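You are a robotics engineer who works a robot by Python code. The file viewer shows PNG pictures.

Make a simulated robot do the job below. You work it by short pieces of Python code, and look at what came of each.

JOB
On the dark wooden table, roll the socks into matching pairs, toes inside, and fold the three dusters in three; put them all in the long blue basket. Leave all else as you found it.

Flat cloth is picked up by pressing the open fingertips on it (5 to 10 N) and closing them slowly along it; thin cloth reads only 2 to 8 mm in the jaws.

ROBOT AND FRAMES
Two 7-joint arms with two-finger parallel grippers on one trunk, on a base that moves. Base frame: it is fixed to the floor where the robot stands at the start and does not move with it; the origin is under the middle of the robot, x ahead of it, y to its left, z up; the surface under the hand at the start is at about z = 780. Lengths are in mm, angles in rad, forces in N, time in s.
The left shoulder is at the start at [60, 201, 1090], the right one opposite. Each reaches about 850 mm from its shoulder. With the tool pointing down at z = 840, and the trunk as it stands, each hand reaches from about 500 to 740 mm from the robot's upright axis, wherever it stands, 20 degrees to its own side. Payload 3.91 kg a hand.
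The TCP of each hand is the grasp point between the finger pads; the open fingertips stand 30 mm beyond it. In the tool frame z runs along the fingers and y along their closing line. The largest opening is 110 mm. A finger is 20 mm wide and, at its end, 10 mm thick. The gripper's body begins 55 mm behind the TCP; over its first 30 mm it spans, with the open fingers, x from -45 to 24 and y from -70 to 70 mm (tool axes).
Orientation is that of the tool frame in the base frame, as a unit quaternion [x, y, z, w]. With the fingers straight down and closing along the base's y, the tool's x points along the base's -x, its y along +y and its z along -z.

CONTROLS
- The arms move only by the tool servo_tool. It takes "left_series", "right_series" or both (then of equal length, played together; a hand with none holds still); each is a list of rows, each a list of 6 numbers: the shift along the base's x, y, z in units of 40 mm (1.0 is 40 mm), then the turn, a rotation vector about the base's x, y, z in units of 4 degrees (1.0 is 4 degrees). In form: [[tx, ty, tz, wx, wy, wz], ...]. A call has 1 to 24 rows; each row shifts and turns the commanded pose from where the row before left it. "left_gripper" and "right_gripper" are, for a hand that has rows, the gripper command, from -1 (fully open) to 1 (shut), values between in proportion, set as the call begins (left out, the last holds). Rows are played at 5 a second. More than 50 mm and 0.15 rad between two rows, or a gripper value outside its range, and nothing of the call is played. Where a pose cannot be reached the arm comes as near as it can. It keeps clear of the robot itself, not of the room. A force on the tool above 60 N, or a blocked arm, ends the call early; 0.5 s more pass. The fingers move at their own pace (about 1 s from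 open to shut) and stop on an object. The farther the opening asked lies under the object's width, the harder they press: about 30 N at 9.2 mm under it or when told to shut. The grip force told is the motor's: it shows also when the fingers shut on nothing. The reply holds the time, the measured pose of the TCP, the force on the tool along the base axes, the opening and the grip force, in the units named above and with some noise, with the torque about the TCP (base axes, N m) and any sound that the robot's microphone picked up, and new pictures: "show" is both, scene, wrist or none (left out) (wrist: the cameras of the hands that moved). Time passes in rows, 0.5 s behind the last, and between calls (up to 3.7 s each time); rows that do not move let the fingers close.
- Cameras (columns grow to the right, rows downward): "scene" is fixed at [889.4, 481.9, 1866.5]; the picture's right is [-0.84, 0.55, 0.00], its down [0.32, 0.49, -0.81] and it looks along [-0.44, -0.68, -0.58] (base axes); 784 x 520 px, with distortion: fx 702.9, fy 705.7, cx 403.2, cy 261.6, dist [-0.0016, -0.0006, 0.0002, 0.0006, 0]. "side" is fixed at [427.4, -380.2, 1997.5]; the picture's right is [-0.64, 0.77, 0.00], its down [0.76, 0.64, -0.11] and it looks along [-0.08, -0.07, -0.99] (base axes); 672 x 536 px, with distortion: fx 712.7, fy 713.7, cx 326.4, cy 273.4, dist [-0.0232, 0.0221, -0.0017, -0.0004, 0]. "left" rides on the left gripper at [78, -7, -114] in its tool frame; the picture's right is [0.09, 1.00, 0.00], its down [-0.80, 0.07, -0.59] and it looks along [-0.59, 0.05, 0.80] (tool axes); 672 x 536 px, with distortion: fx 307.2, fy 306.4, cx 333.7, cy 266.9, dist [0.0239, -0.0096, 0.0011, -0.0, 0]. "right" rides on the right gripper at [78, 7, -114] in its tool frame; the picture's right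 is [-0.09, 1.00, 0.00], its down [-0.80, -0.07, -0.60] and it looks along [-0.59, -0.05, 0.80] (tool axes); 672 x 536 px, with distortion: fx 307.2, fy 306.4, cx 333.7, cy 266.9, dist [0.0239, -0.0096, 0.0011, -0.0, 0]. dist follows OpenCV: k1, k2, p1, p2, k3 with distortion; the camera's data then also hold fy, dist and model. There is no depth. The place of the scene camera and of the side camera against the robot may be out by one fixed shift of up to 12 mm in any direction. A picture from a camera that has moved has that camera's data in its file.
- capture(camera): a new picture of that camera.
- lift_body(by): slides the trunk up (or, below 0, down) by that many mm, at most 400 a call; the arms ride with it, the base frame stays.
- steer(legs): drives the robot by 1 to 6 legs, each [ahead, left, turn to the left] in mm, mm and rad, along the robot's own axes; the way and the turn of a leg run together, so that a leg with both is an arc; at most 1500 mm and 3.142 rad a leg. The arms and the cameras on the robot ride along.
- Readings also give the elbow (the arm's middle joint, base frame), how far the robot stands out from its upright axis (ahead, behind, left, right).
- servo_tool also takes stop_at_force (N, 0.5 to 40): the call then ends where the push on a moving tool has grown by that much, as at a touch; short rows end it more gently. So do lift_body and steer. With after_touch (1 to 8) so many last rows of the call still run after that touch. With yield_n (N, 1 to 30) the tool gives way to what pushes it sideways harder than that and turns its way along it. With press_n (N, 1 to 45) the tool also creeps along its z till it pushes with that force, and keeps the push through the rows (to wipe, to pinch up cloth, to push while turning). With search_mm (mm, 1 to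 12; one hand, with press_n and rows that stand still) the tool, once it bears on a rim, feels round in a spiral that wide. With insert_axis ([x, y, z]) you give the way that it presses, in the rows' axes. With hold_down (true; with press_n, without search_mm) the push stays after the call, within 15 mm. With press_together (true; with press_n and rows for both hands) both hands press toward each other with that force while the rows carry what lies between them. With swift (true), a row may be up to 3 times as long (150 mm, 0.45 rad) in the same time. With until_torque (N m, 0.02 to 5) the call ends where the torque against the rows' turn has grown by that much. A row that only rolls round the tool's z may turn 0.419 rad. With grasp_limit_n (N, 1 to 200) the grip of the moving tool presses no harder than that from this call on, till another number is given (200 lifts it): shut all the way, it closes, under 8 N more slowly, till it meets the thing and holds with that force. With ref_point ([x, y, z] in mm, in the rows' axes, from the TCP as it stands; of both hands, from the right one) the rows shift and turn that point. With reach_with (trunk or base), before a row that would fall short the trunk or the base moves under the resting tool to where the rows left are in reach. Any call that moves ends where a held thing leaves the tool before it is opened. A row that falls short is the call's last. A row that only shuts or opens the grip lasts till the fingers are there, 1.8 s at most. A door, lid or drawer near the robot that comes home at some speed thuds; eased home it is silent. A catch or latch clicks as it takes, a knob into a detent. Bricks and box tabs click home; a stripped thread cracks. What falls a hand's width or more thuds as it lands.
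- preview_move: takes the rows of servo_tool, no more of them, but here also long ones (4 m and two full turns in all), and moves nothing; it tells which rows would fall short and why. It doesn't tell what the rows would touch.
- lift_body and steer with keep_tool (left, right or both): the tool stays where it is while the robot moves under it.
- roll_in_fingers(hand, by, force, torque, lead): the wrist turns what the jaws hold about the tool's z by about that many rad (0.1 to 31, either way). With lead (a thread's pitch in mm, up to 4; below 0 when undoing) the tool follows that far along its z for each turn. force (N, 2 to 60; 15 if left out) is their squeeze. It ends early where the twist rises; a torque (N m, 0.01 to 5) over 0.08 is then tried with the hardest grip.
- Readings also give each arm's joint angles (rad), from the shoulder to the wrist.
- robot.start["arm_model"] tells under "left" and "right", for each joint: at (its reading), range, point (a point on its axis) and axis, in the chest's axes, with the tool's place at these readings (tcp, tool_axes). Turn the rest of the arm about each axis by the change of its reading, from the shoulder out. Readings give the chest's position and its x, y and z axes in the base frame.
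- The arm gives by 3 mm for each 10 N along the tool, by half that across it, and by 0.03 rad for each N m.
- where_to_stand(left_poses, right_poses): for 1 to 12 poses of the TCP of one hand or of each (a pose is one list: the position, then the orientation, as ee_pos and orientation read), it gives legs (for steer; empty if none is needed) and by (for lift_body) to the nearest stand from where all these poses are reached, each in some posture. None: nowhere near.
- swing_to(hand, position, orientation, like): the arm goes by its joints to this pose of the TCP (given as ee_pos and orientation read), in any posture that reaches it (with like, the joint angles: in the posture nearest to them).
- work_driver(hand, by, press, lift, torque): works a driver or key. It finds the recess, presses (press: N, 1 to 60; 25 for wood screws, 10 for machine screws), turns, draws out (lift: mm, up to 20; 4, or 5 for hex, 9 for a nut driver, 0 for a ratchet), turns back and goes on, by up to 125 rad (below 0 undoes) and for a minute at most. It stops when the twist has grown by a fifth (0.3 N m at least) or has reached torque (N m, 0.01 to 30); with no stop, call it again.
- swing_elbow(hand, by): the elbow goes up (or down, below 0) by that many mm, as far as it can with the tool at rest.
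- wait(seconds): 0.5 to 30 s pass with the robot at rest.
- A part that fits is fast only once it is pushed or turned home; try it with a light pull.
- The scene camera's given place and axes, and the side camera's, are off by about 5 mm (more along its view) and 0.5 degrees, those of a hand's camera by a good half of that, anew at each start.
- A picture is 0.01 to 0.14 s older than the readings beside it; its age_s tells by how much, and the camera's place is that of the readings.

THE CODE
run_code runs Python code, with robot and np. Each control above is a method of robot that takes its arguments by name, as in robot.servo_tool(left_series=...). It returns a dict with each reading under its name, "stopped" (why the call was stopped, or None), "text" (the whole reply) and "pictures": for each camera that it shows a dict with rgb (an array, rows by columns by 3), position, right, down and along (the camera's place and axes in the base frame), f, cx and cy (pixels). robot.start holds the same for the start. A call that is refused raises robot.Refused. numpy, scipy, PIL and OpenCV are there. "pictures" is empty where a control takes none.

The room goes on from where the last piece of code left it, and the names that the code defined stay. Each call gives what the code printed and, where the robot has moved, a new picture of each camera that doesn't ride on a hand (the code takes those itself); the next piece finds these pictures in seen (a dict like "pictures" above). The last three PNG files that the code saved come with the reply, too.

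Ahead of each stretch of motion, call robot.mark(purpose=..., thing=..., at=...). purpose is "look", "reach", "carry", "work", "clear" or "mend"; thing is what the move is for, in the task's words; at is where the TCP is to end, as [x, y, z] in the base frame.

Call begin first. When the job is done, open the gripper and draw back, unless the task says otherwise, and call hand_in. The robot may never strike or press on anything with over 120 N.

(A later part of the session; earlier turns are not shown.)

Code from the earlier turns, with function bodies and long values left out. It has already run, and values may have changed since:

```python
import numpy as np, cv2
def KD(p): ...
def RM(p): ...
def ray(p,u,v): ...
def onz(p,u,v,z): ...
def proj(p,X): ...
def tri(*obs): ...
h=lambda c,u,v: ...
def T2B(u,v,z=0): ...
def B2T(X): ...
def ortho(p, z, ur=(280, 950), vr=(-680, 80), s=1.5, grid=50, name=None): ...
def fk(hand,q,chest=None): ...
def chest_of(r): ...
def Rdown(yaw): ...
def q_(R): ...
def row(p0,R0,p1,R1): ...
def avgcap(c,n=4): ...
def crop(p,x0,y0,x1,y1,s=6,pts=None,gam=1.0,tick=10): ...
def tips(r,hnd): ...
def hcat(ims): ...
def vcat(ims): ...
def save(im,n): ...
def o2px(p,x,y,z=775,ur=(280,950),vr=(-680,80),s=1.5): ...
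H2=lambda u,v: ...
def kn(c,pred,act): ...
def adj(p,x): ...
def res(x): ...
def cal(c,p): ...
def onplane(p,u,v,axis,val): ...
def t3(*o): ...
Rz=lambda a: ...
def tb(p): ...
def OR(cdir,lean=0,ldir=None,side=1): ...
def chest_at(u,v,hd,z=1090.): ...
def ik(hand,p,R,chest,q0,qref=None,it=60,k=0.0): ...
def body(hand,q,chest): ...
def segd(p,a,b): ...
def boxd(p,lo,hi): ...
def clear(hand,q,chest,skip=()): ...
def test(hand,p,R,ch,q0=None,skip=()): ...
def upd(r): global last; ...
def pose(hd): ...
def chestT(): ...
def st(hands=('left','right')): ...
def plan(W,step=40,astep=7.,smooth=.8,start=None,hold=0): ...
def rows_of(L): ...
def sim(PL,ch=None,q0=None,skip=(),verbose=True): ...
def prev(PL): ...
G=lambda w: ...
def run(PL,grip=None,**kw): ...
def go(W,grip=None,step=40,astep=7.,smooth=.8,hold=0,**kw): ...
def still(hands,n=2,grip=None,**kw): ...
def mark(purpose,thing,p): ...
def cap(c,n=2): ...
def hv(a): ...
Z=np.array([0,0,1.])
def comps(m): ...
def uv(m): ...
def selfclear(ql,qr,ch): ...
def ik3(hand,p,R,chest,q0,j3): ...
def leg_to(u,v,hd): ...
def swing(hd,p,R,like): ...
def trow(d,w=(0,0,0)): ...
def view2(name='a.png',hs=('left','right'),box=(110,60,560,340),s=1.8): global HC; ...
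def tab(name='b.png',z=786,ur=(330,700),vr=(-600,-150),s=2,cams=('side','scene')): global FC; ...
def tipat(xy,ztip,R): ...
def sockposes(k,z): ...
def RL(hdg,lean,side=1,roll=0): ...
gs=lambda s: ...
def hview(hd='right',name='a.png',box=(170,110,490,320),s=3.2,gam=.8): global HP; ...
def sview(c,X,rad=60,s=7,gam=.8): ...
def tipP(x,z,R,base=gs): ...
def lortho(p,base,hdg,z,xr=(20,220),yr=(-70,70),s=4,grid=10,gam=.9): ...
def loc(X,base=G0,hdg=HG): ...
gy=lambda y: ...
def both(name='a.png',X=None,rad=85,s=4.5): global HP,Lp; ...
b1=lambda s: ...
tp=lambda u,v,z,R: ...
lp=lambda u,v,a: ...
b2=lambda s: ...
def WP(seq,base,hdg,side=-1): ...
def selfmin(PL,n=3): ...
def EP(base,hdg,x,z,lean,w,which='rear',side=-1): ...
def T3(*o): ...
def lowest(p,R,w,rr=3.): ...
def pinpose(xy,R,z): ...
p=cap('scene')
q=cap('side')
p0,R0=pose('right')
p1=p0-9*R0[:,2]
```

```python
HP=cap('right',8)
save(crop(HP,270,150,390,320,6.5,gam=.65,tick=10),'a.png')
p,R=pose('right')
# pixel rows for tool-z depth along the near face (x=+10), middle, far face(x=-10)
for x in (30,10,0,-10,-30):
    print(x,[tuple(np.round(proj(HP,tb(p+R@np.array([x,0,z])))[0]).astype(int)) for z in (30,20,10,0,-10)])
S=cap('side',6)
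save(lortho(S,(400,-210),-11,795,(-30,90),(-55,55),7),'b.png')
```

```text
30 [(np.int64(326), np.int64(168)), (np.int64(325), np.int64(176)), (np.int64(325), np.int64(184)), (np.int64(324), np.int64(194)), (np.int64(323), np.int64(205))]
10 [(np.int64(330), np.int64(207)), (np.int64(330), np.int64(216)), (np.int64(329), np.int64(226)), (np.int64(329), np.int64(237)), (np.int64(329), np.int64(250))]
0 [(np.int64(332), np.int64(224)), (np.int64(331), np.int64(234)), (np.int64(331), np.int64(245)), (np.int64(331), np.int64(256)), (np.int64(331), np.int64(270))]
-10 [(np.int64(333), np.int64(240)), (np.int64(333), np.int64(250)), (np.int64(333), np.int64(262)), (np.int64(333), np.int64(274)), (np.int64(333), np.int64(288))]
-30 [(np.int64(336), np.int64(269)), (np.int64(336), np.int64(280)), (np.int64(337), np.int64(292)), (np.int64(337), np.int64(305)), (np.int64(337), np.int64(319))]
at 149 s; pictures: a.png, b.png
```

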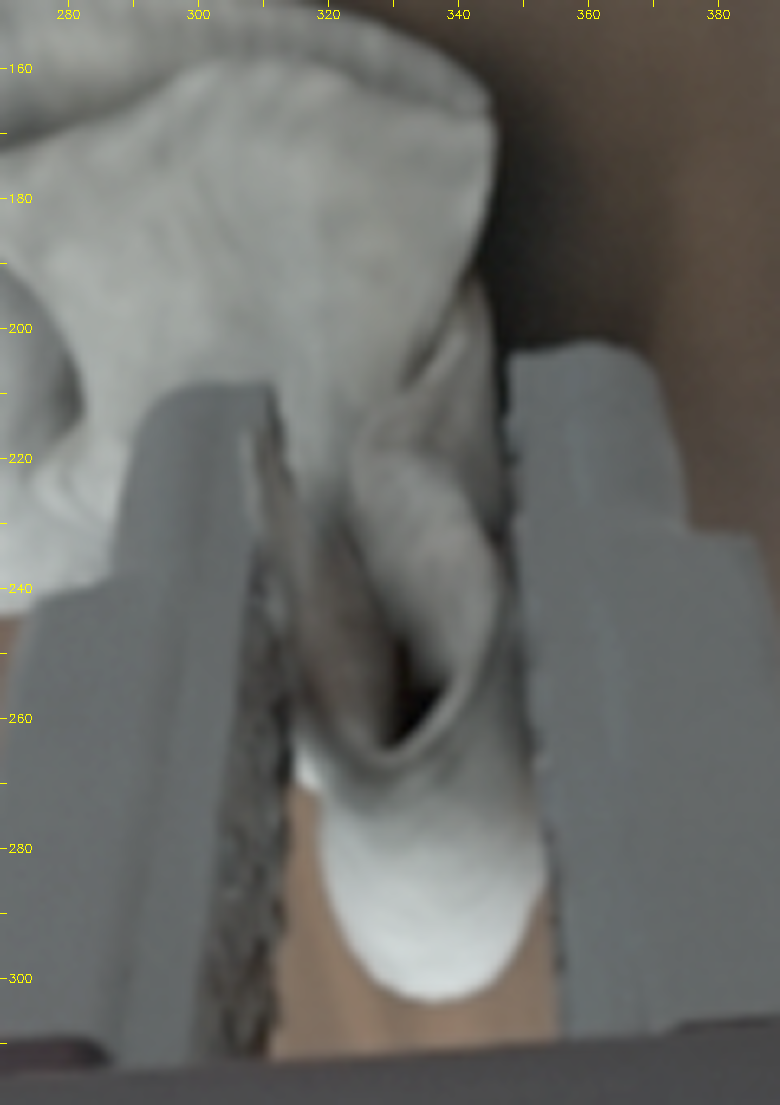

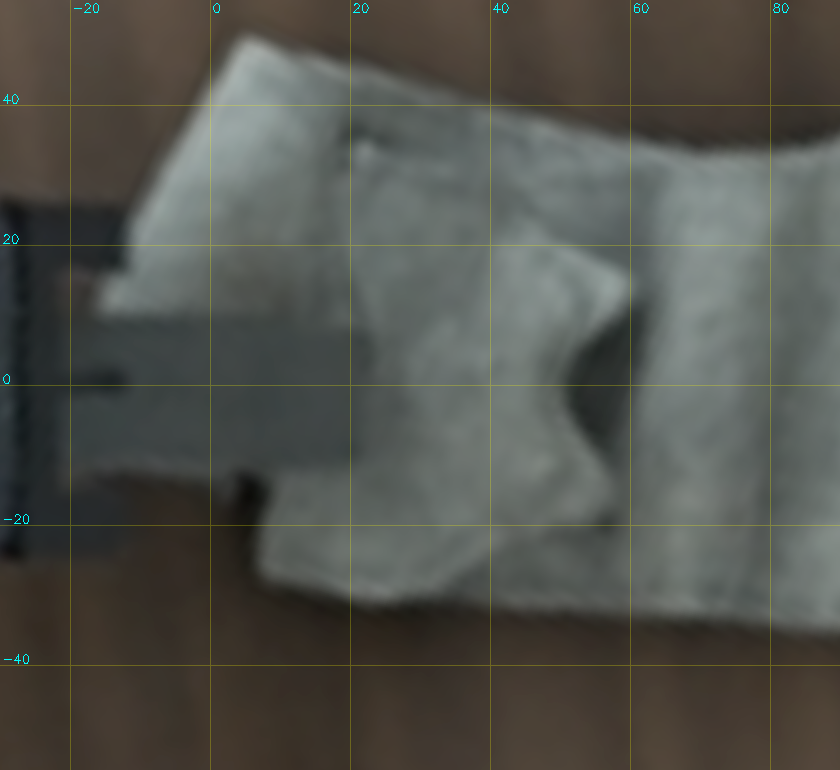

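```python
p0,R0=pose('right')
p1=p0-16*R0[:,2]+4*hv(79)
mark('work','grey socks: slide the jaws to the outer toe tip',p1)
go({'right':[(p1,R0)]},step=6,smooth=0)
def look2(name='a.png',base=(400,-210),hdg=-11,z=795,xr=(-40,100),yr=(-60,60),box=(250,120,410,320),hd='right'):
    global HP,S
    HP=cap(hd,5);S=cap('side',4)
    a=crop(HP,*box,4.2,gam=.7,tick=20);b=lortho(S,base,hdg,z,xr,yr,int(840/(yr[1]-yr[0])*10)/10 if (xr[1]-xr[0])<1.2*(yr[1]-yr[0]) else int(1000/(xr[1]-xr[0])*10)/10)
    save(hcat([a,b]),name)
look2()
st(['right'])
```

```text
r p [ 381.2 -204.5  837.1] z [ 0.61 -0.12 -0.79] y [-0.77  0.15 -0.62] w 16.3 gf 0.1 F [ 0.2 -0.5 -0.3] q [-1.576, 1.401, -0.677, 2.046, -0.26, -0.335, -0.442] elb [ 128.  -60. 1257.] (73, 'grip', 'table')
t 149.7 stopped None chest [  27.  -95. 1089.] []
at 150 s; pictures: scene, side, a.png
```

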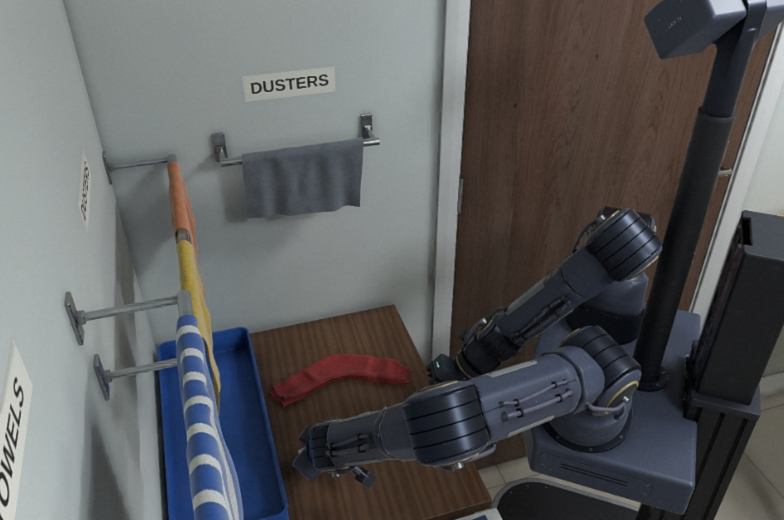

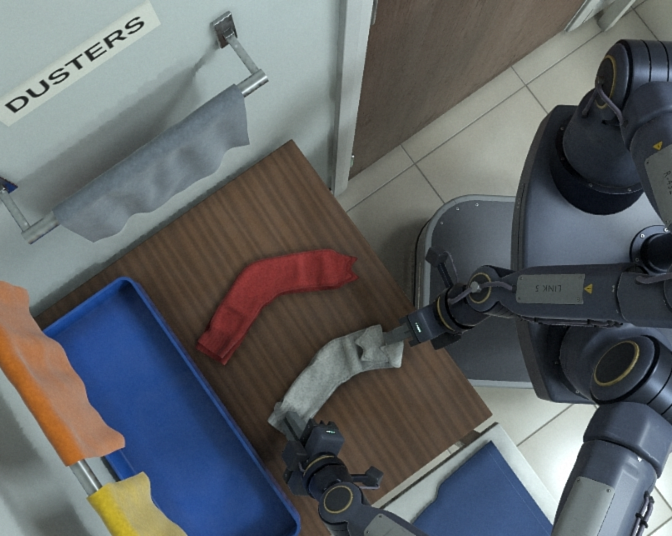

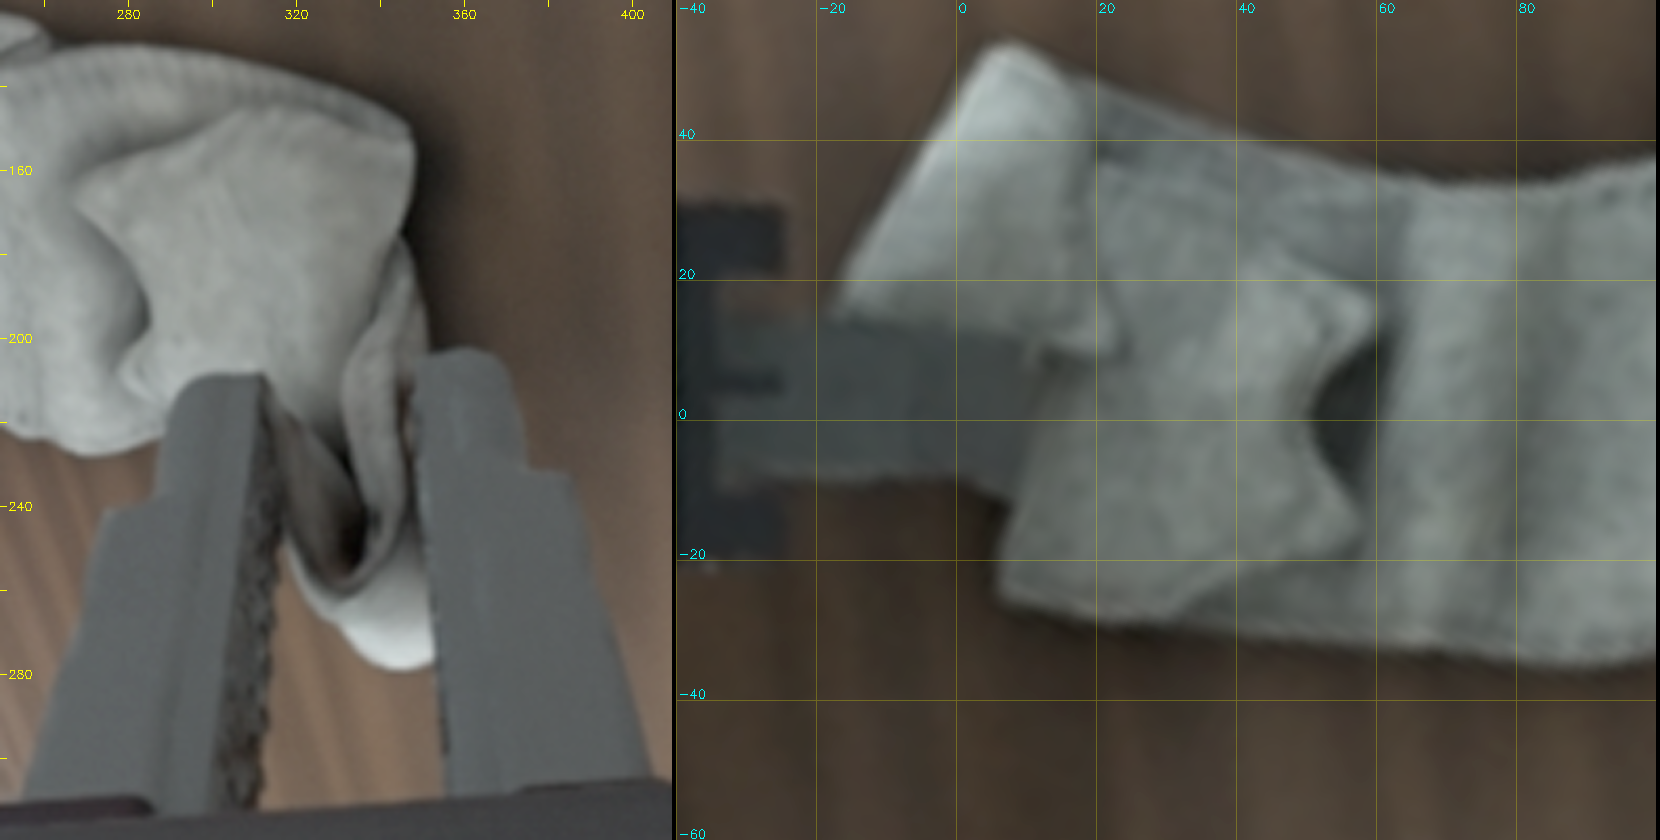

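```python
B0=(400,-210);H0=-11
def LP(x,y,z,lean,hdg=None,side=-1,roll=-1,base=None,h0=None):
    base=B0 if base is None else base;h0=H0 if h0 is None else h0
    R=RL(h0 if hdg is None else hdg,lean,side,roll);t=np.array([base[0],base[1],0])+x*hv(h0)+y*hv(h0+90)+z*Z
    return (t-30*R[:,2],R)
for lean in (-30,-36,-42,-48):
    W={'right':[LP(3,-1,816,18),LP(13,-6,817,-4),LP(26,-12,812,(lean-4)/2),LP(37,-16,802,lean)]}
    PL=plan(W,step=14,astep=7,smooth=.6)
    print(lean,len(PL['right']));
    try: sim(PL)
    except Exception as e: print(e)
    print(prev(PL), selfmin(PL))
```

```text
-30 12
sim right 11 rows err 0 limit margin 0.44 clear (68, 'grip', 'table', 11) q [-0.57  1.58  0.22  0.75 -0.34  1.57 -1.17] elb [ 279. -330. 1148.]
preview: every row is in reach
True (49, 'upper', 'fore')
-36 13
sim right 12 rows err 0 limit margin 0.25 clear (58, 'grip', 'table', 12) q [-0.57  1.7   0.22  0.53 -0.32  1.76 -1.21] elb [ 285. -317. 1112.]
preview: every row is in reach
True (49, 'upper', 'fore')
-42 14
sim right 13 rows err 13 limit margin 0.02 clear (46, 'grip', 'table', 13) q [-0.61  1.89  0.19  0.15 -0.28  1.99 -1.28] elb [ 285. -288. 1052.]
preview: every row is in reach
True (48, 'grip', 'wrist')
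-48 15
sim right 14 rows err 78 limit margin 0.02 clear (-13, 'grip', 'table', 14) q [-0.64  2.04  0.11  0.05 -0.19  1.99 -1.35] elb [ 276. -265. 1007.]
preview: right hand would fall short: row 13, 14 (row 13: joint 6 at its end (1 is at the shoulder); short by 4.0 mm and 0.052 rad; no clear posture reaches the last pose from here; it does with the base 100.0 mm ahead and 0.0 to the left; it does with the tool turned by [-0.227, -0.471, 0.0] rad about the base axes; with reach_with the robot looks for a place from which the rows are in reach)
False (12, 'grip', 'wristj')
at 150 s; pictures: scene, side
```

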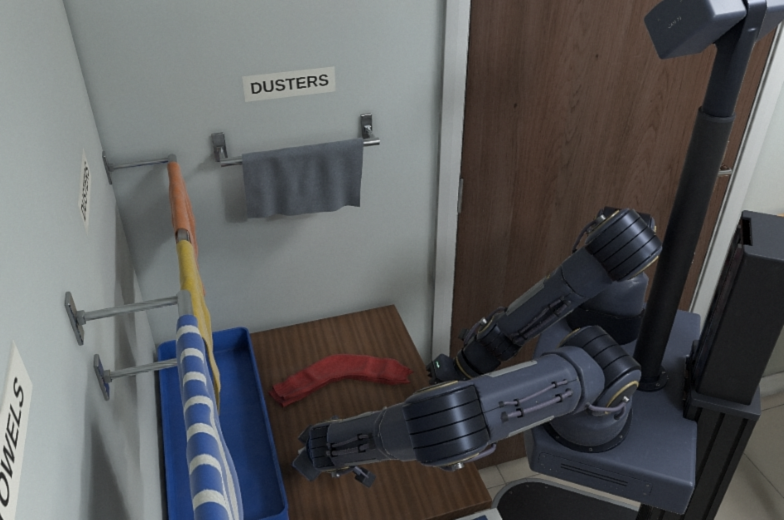

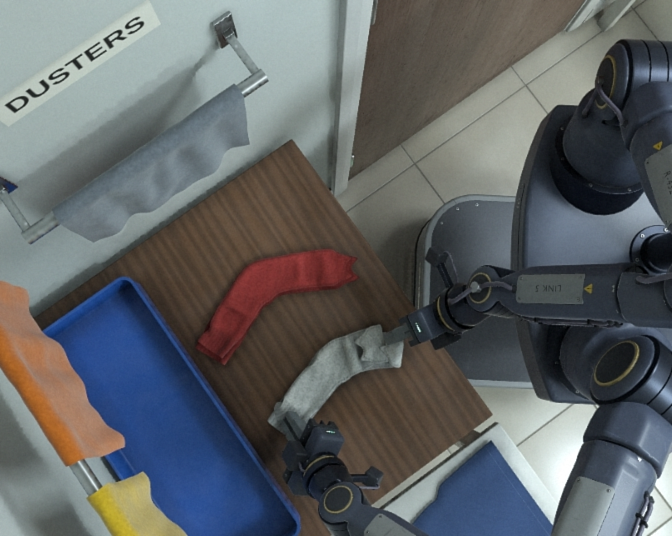

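```python
W={'right':[LP(3,-1,816,18),LP(13,-6,817,-4),LP(26,-12,813,-20),LP(34,-15,806,-34)]}
mark('work','grey socks: turn the outer toe onto the inner one',W['right'][-1][0])
still(['right'],1,{'right':0})
go(W,step=14,astep=7,smooth=.6)
st(['right']);look2(box=(250,120,440,320))
```

```text
r p [ 447.8 -235.4  830.7] z [-0.54  0.13 -0.83] y [-0.82  0.16  0.56] w 3.6 gf 28.9 F [ 0.3 -0.  -0.4] q [-0.585, 1.627, 0.185, 0.654, -0.283, 1.667, -1.196] elb [ 281. -323. 1135.] (66, 'grip', 'table')
t 153.5 stopped None chest [  28.  -95. 1089.] []
at 154 s; pictures: scene, side, a.png
```

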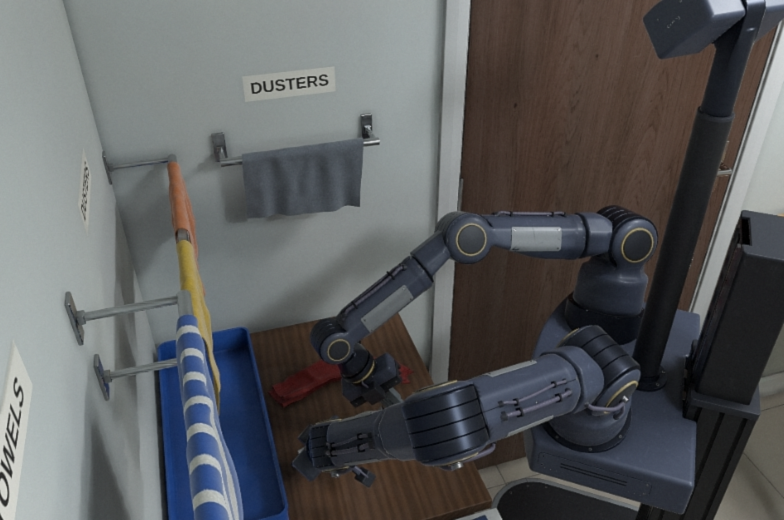

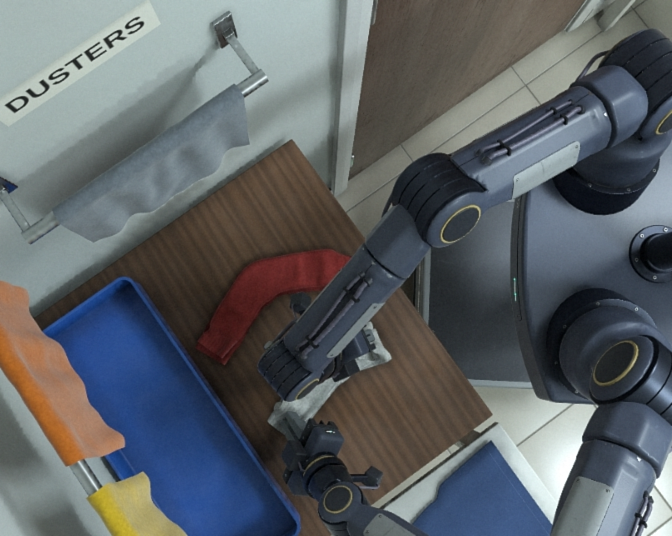

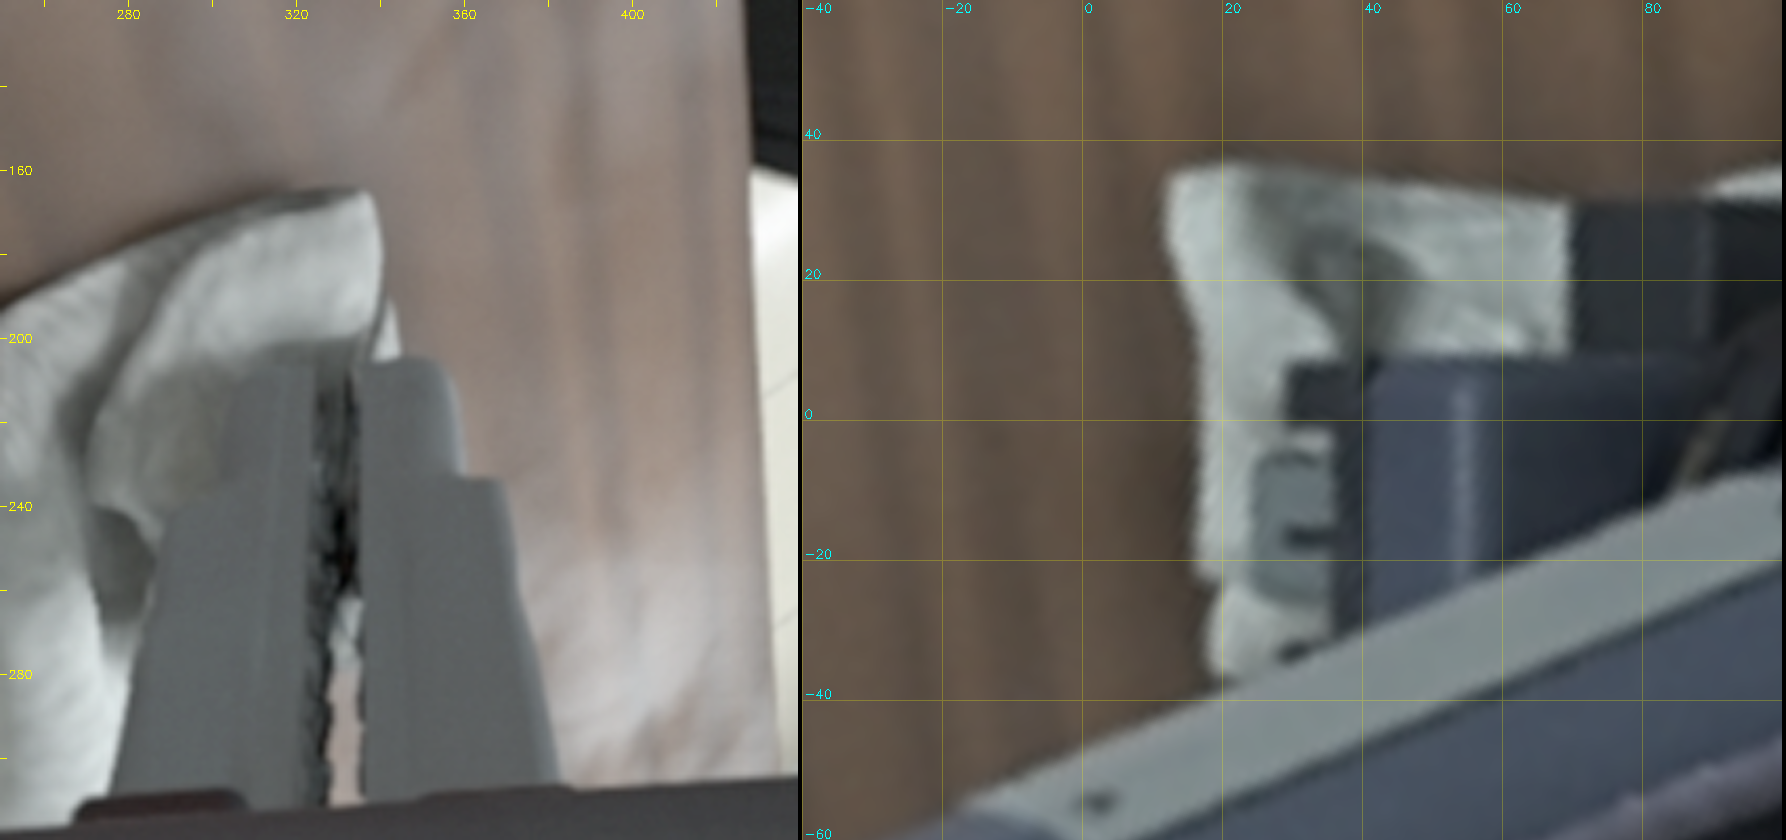

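```python
pa=LP(38,-16,805,-36);pb=LP(42,-30,807,-36);pc=LP(46,-44,813,-34);pd=LP(42,-46,835,-20)
mark('clear','grey socks: let go of the toe fold',pd[0])
run(plan({'right':[pa]},step=2,smooth=0,hold=1),{'right':20})
hview('right','b.png',(250,120,440,320),4)
go({'right':[pb,pc,pd]},step=[10,12,20],smooth=.5)
st(['right']);look2(box=(220,80,440,280))
```

```text
r p [ 443.3 -265.6  862.9] z [-0.34  0.08 -0.94] y [-0.92  0.18  0.35] w 20.6 gf 0.1 F [ 0.5  0.3 -0.4] q [-0.559, 1.354, 0.159, 1.042, -0.349, 1.344, -1.162] elb [ 254. -355. 1217.] (116, 'grip', 'table')
t 156.3 stopped None chest [  28.  -96. 1089.] []
at 156 s; pictures: scene, side, b.png, a.png
```

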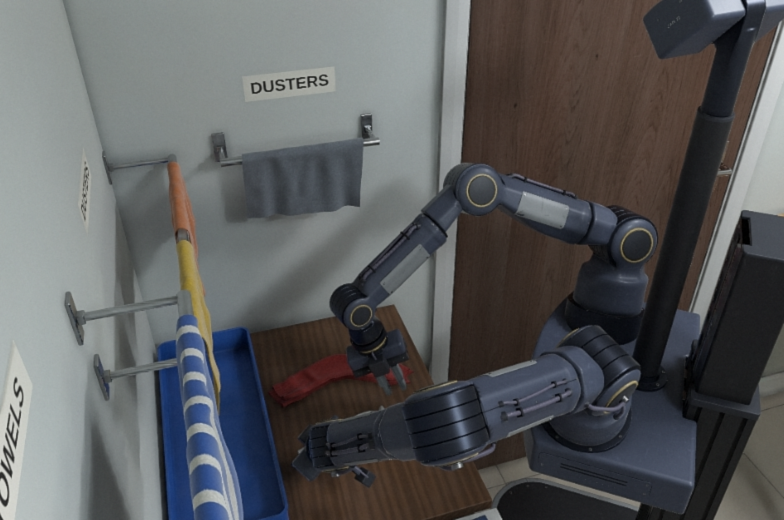

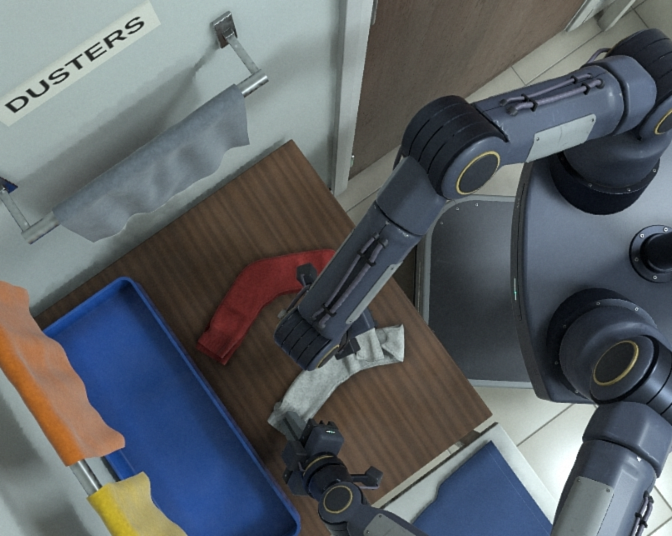

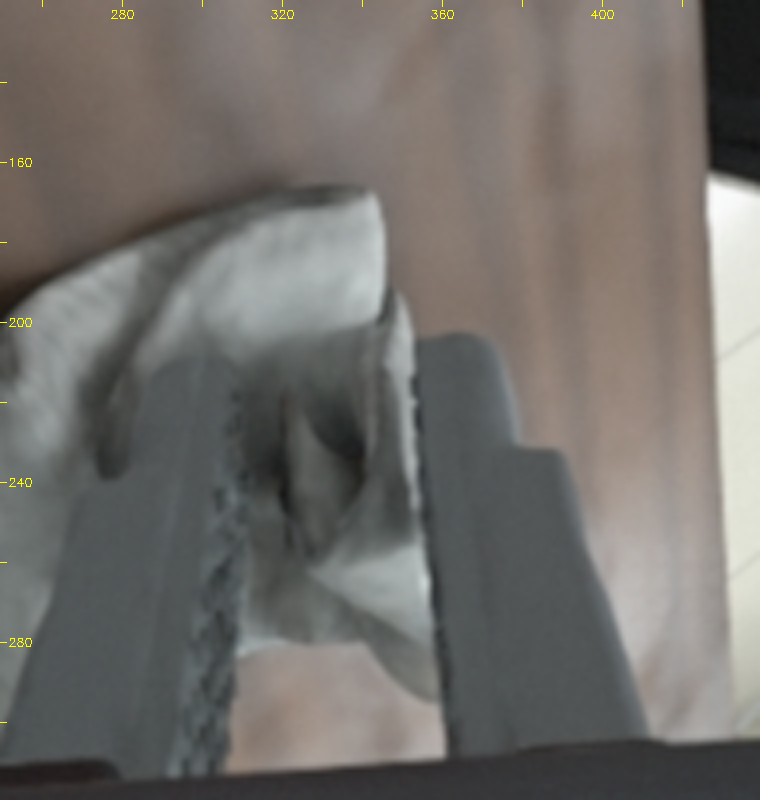

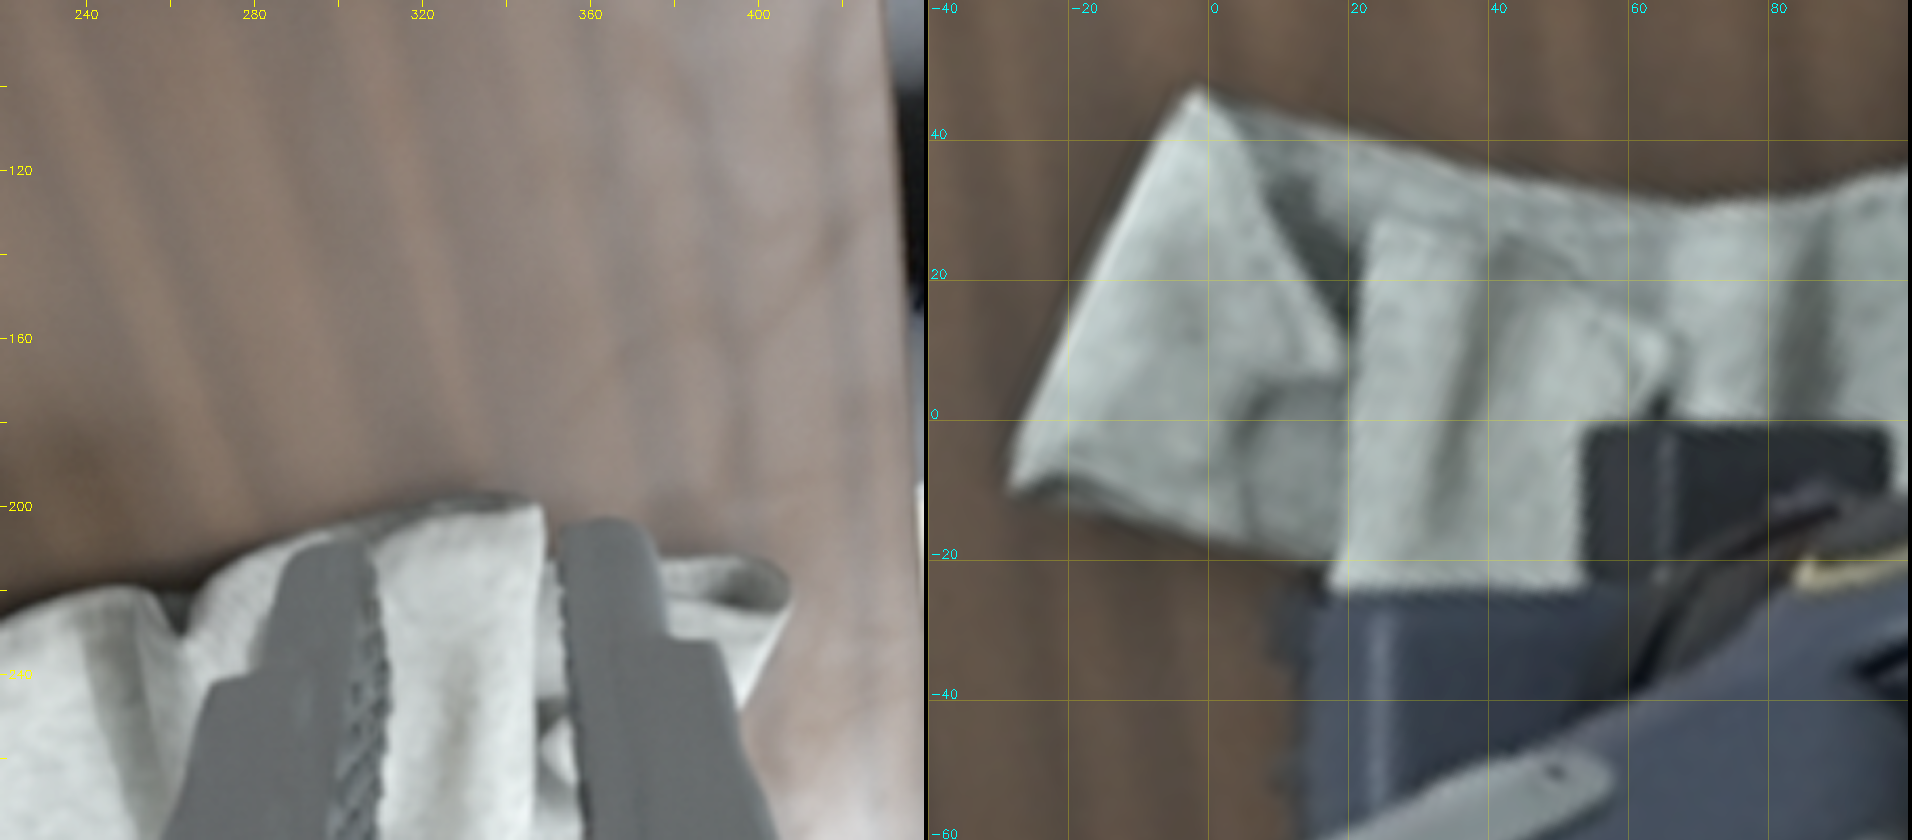

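```python
def L2(x,y,base=None,h0=None):
    base=B0 if base is None else base;h0=H0 if h0 is None else h0
    return np.array([base[0],base[1],0])+x*hv(h0)+y*hv(h0+90)
cm=L2(-15.5,18.5)-4*hv(H0-25+90);hc=H0-25
Rp=RL(hc,0,-1);pp=cm+6*hv(hc)
print(pp)
pl,Rl=pose('left')
Rk=RL(0,0,1,32)
W={'right':[(pp+np.array([25,-25,858]),RL(hc+8,-8,-1)),(pp+Z*842,Rp),(pp+Z*826,Rp)],
   'left':[(pl+np.array([0,8,30]),Rl),tp(560,-120,865,RL(12,-8,1,33)),tp(520,-105,870,Rk)]}
PL=plan(W,step=[30,35,25],astep=8)
sim(PL);print(prev(PL),selfmin(PL))
```

```text
[ 390.81770603 -195.64513717    0.        ]
sim right 9 rows err 0 limit margin 0.66 clear (99, 'grip', 'table', 9) q [-0.83  1.21 -0.03  1.59 -0.36  0.63 -0.47] elb [ 227. -280. 1283.]
sim left 9 rows err 0 limit margin 0.54 clear (22, 'grip', 'basket', 0) q [ 1.27  0.57  0.79  2.11 -0.32  0.4  -1.3 ] elb [ 403.  200. 1296.]
preview: every row is in reach
True (97, 'grip', 'grip')
at 156 s; pictures: scene, side
```

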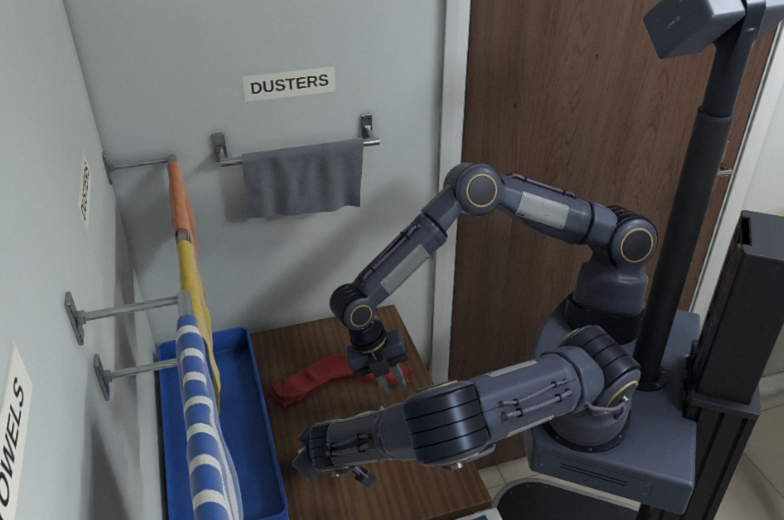

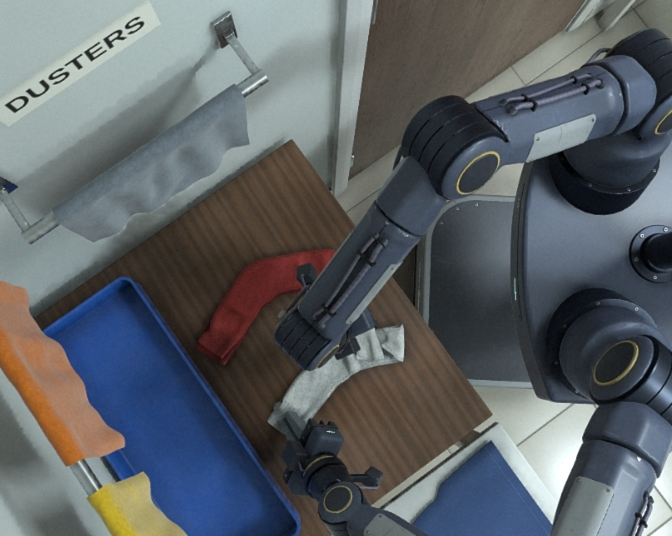

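```python
mark('reach','grey socks: crease of the toe fold',pp+Z*813)
run(PL,{'right':26,'left':34})
st(['left','right'])
both('a.png',np.array([410,-205,790.]),rad=100,s=4)
```

```text
l p [520.7 -88.7 892.3] z [ 0.01 -0.53 -0.85] y [1.   0.01 0.  ] w 33.7 gf 0.2 F [0.1 0.  0. ] q [1.278, 0.572, 0.785, 2.115, -0.321, 0.382, -1.299] elb [ 401.  199. 1296.] (144, 'cam', 'table')
r p [ 390.4 -195.2  825.9] z [ 0.01 -0.   -1.  ] y [-0.81  0.59 -0.01] w 25.5 gf 0.1 F [ 0.3 -0.   0.3] q [-0.843, 1.203, -0.031, 1.6, -0.363, 0.623, -0.457] elb [ 223. -280. 1284.] (99, 'grip', 'table')
t 158.6 stopped None chest [  28.  -95. 1089.] []
at 159 s; pictures: scene, side, a.png
```

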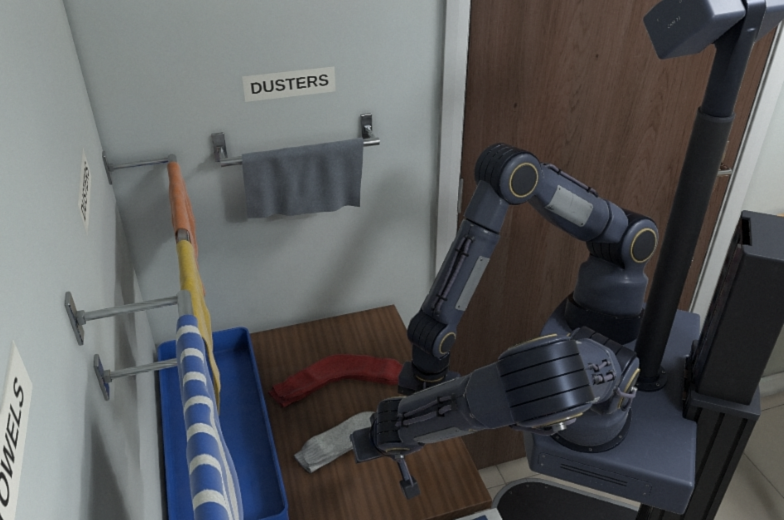

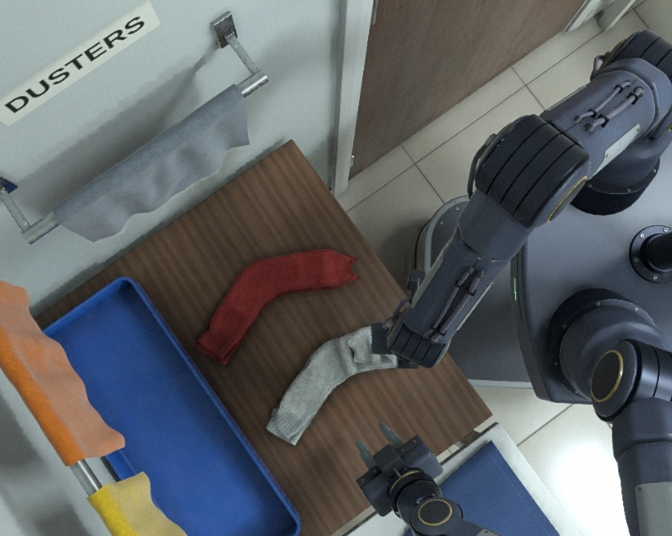

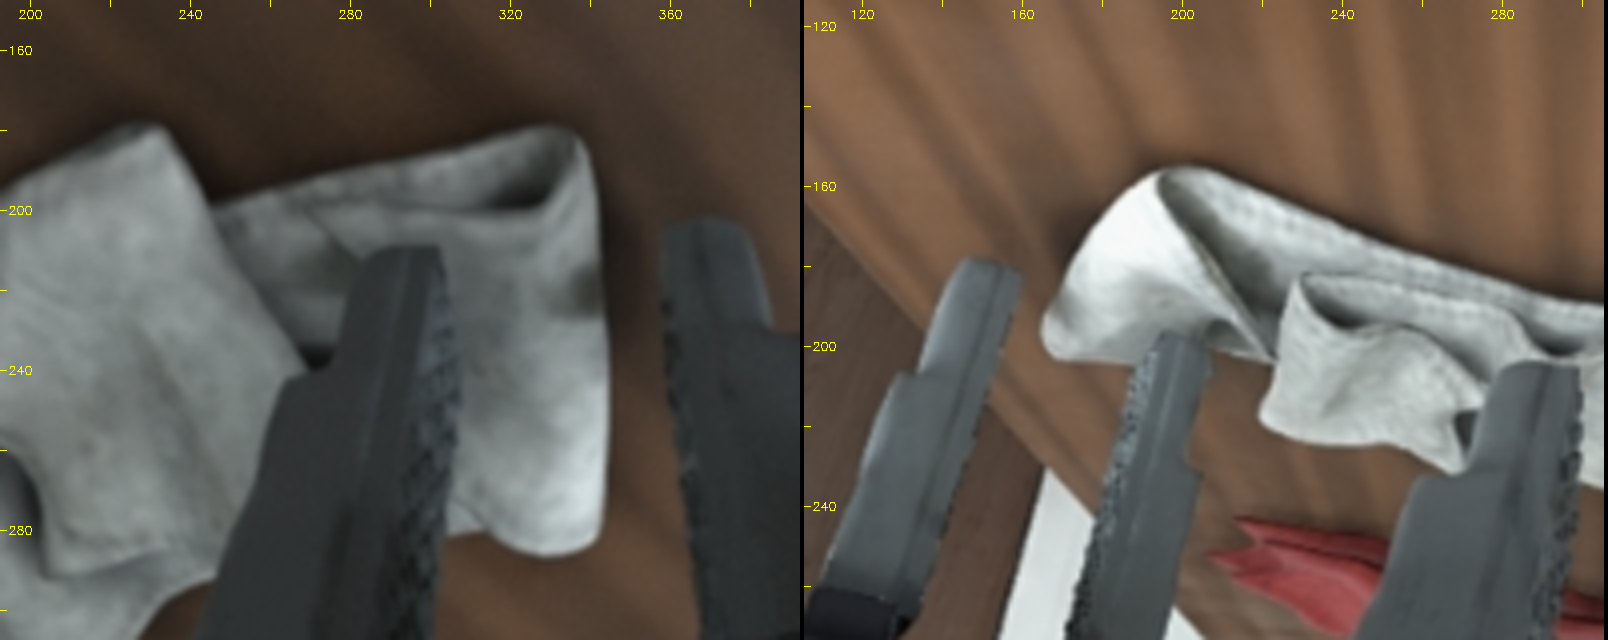

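```python
go({'right':[(pp+Z*817,Rp)]},step=9,smooth=0)
still(['right'],3,press_n=6);st(['right'])
both('b.png',np.array([410,-205,790.]),rad=100,s=4)
```

```text
r p [ 391.4 -195.7  813.2] z [-0.  0. -1.] y [-0.81  0.59  0.  ] w 25.3 gf 0.0 F [-0.5 -0.   4.8] q [-0.833, 1.237, -0.03, 1.581, -0.365, 0.614, -0.463] elb [ 230. -279. 1274.] (87, 'grip', 'table')
t 160.2 stopped None chest [  27.  -95. 1089.] []
at 160 s; pictures: scene, side, b.png
```

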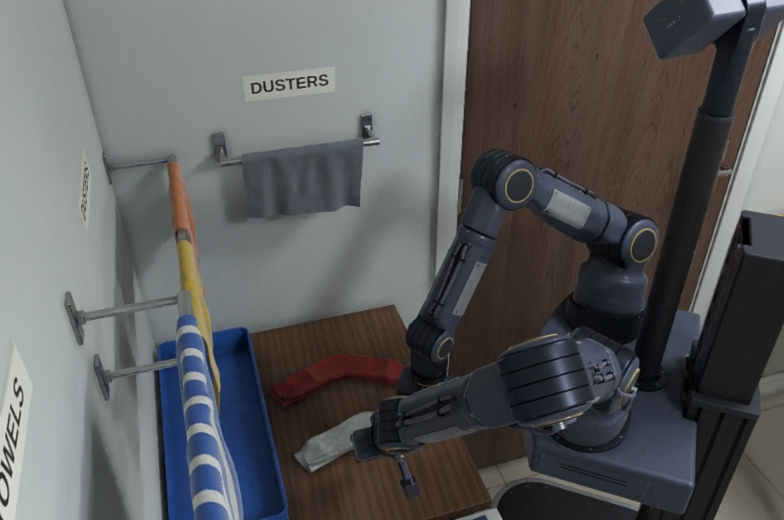

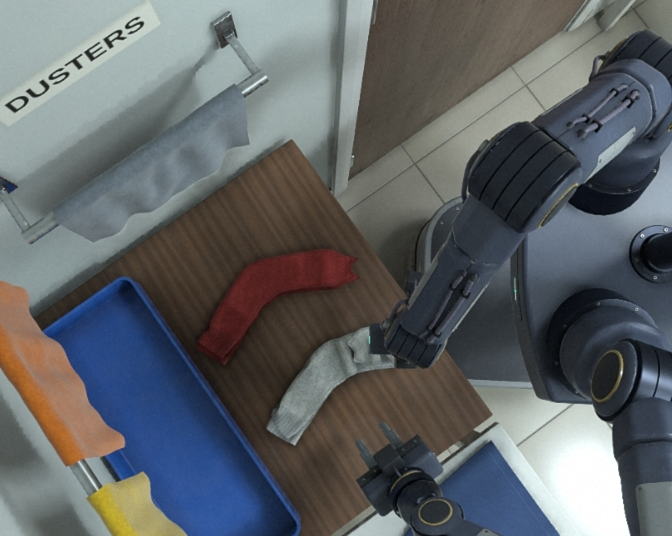

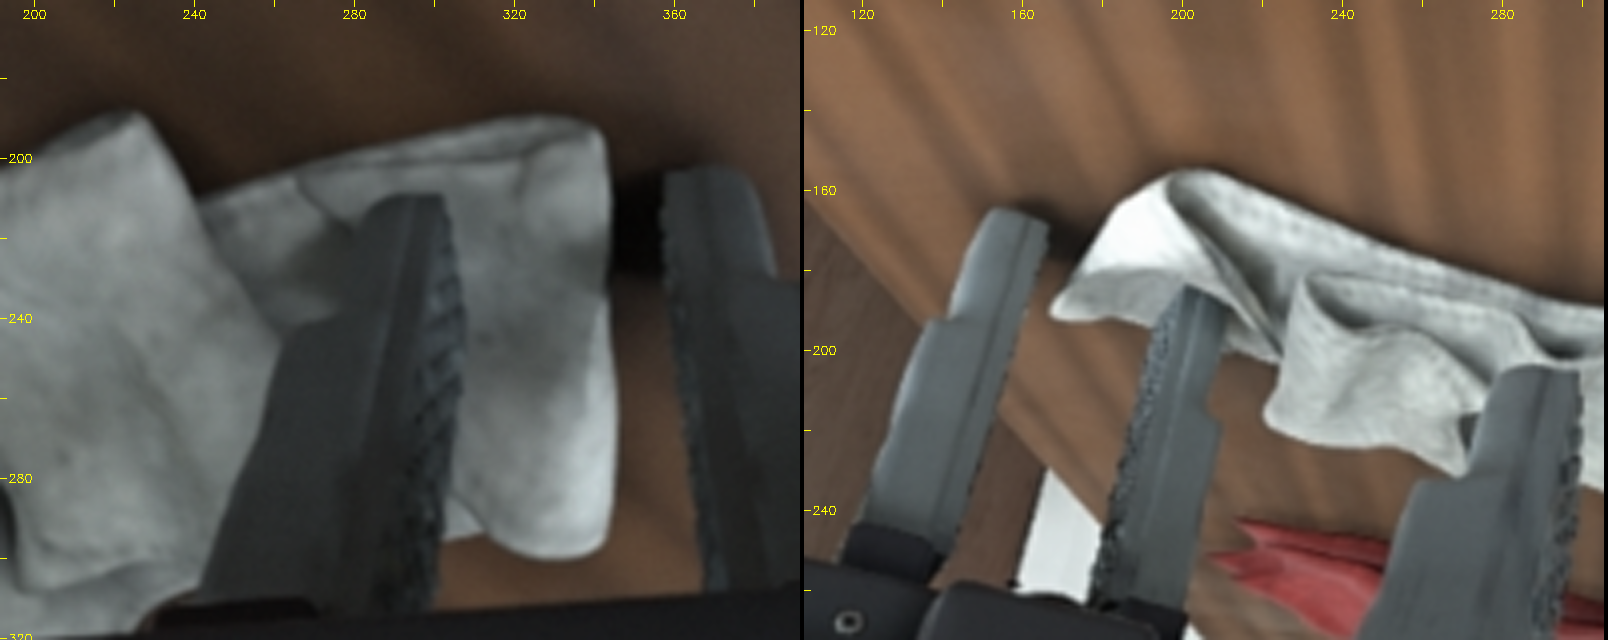

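```python
def pinch(hd,hdg,rows,press=6,**kw):
    ser=[trow(d*hv(hdg),np.zeros(3)) for d in rows]
    return upd(robot.servo_tool(**{hd+'_series':ser,hd+'_gripper':1.0},press_n=press,**kw))
mark('work','grey socks: roll the toes in',LP(50,10,838,-5)[0])
pinch('right',hc,[4,6,0,0]);st(['right'])
both('b.png',np.array([410,-205,790.]),rad=100,s=4)
p,R=pose('right');t=p+30*R[:,2];print((t-L2(0,0))@hv(H0),(t-L2(0,0))@hv(H0+90))
```

```text
r p [ 398.8 -201.5  813.1] z [-0.  0. -1.] y [-0.81  0.59  0.  ] w 3.6 gf 29.8 F [-1.   1.6  6.4] q [-0.813, 1.244, -0.028, 1.555, -0.367, 0.63, -0.482] elb [ 233. -285. 1271.] (87, 'grip', 'table')
t 161.2 stopped None chest [  27.  -95. 1089.] []
-2.807808057169262 8.210471585501226
at 161 s; pictures: scene, side, b.png
```

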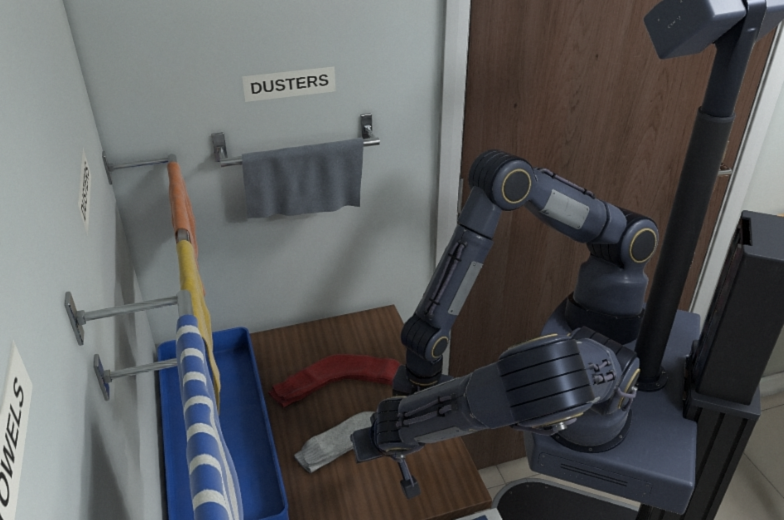

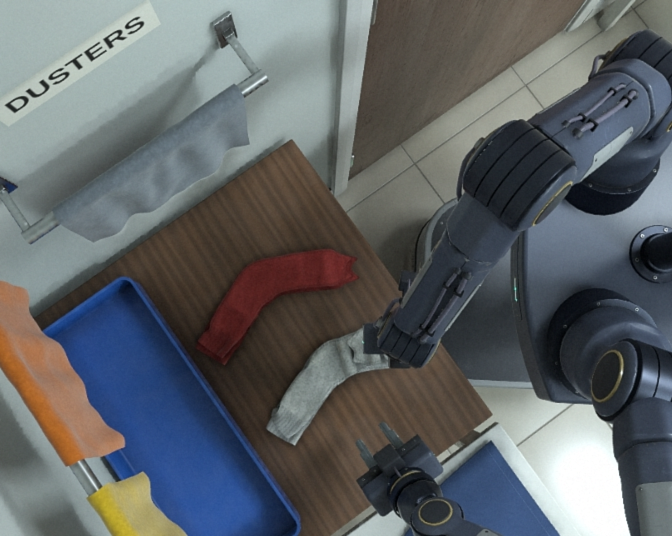

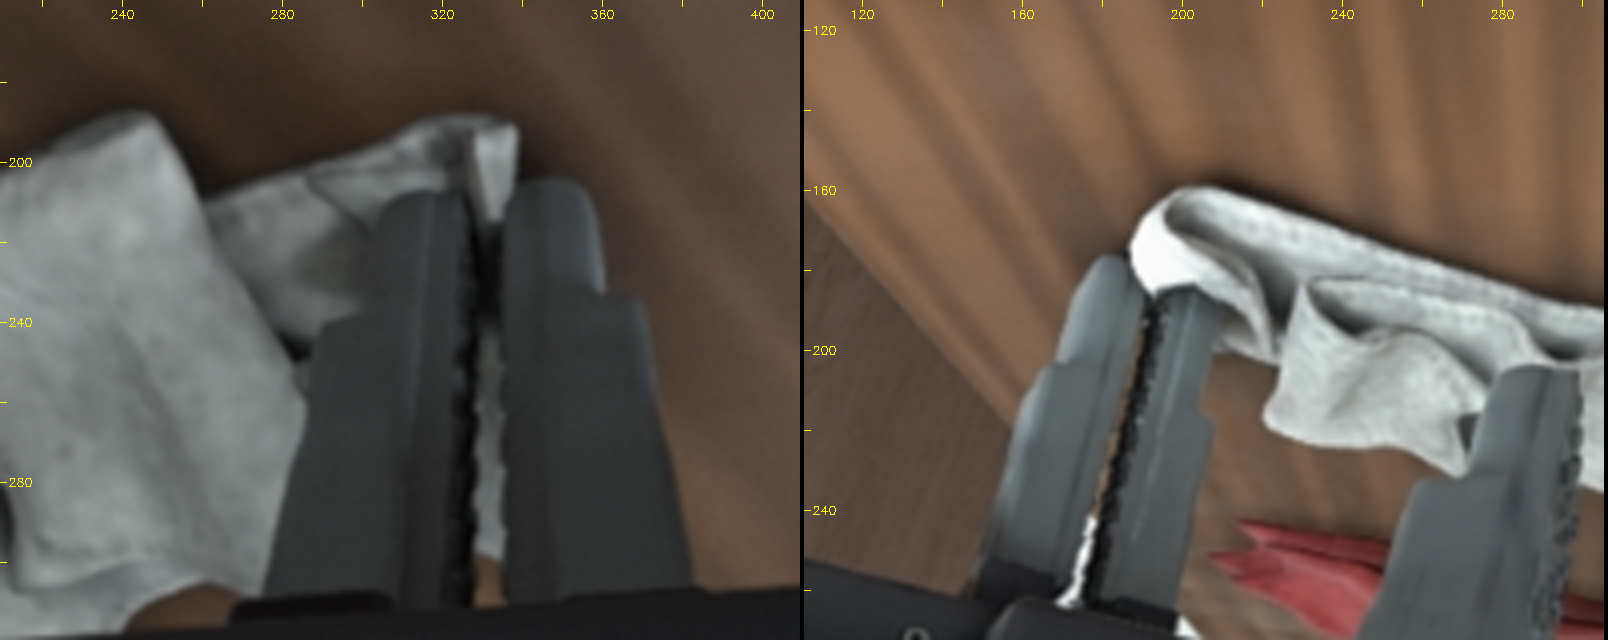

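```python
W={'right':[LP(0,8,800,0,hc,roll=2),LP(9,7,818,-3,hc+4,roll=5),LP(26,5,833,-7,hc+10,roll=9),LP(48,3,840,-12,hc+17,roll=10)]}
PL=plan(W,step=14,astep=7,smooth=.5);sim(PL);print(selfmin(PL))
run(PL);st(['right'])
both('a.png',np.array([450,-212,800.]),rad=100,s=4)
```

```text
sim right 8 rows err 0 limit margin 0.68 clear (86, 'grip', 'table', 0) q [-0.76  1.38  0.08  1.03 -0.38  1.29 -0.9 ] elb [ 257. -287. 1229.]
(74, 'grip', 'wrist')
r p [ 455.  -213.8  866.6] z [-0.25 -0.09 -0.96] y [-0.93  0.32  0.2 ] w 3.4 gf 29.2 F [ 0.1 -0.1 -0.4] q [-0.759, 1.374, 0.077, 1.042, -0.38, 1.283, -0.888] elb [ 255. -289. 1230.] (128, 'grip', 'table')
t 163.2 stopped None chest [  28.  -95. 1089.] []
at 163 s; pictures: scene, side, a.png
```

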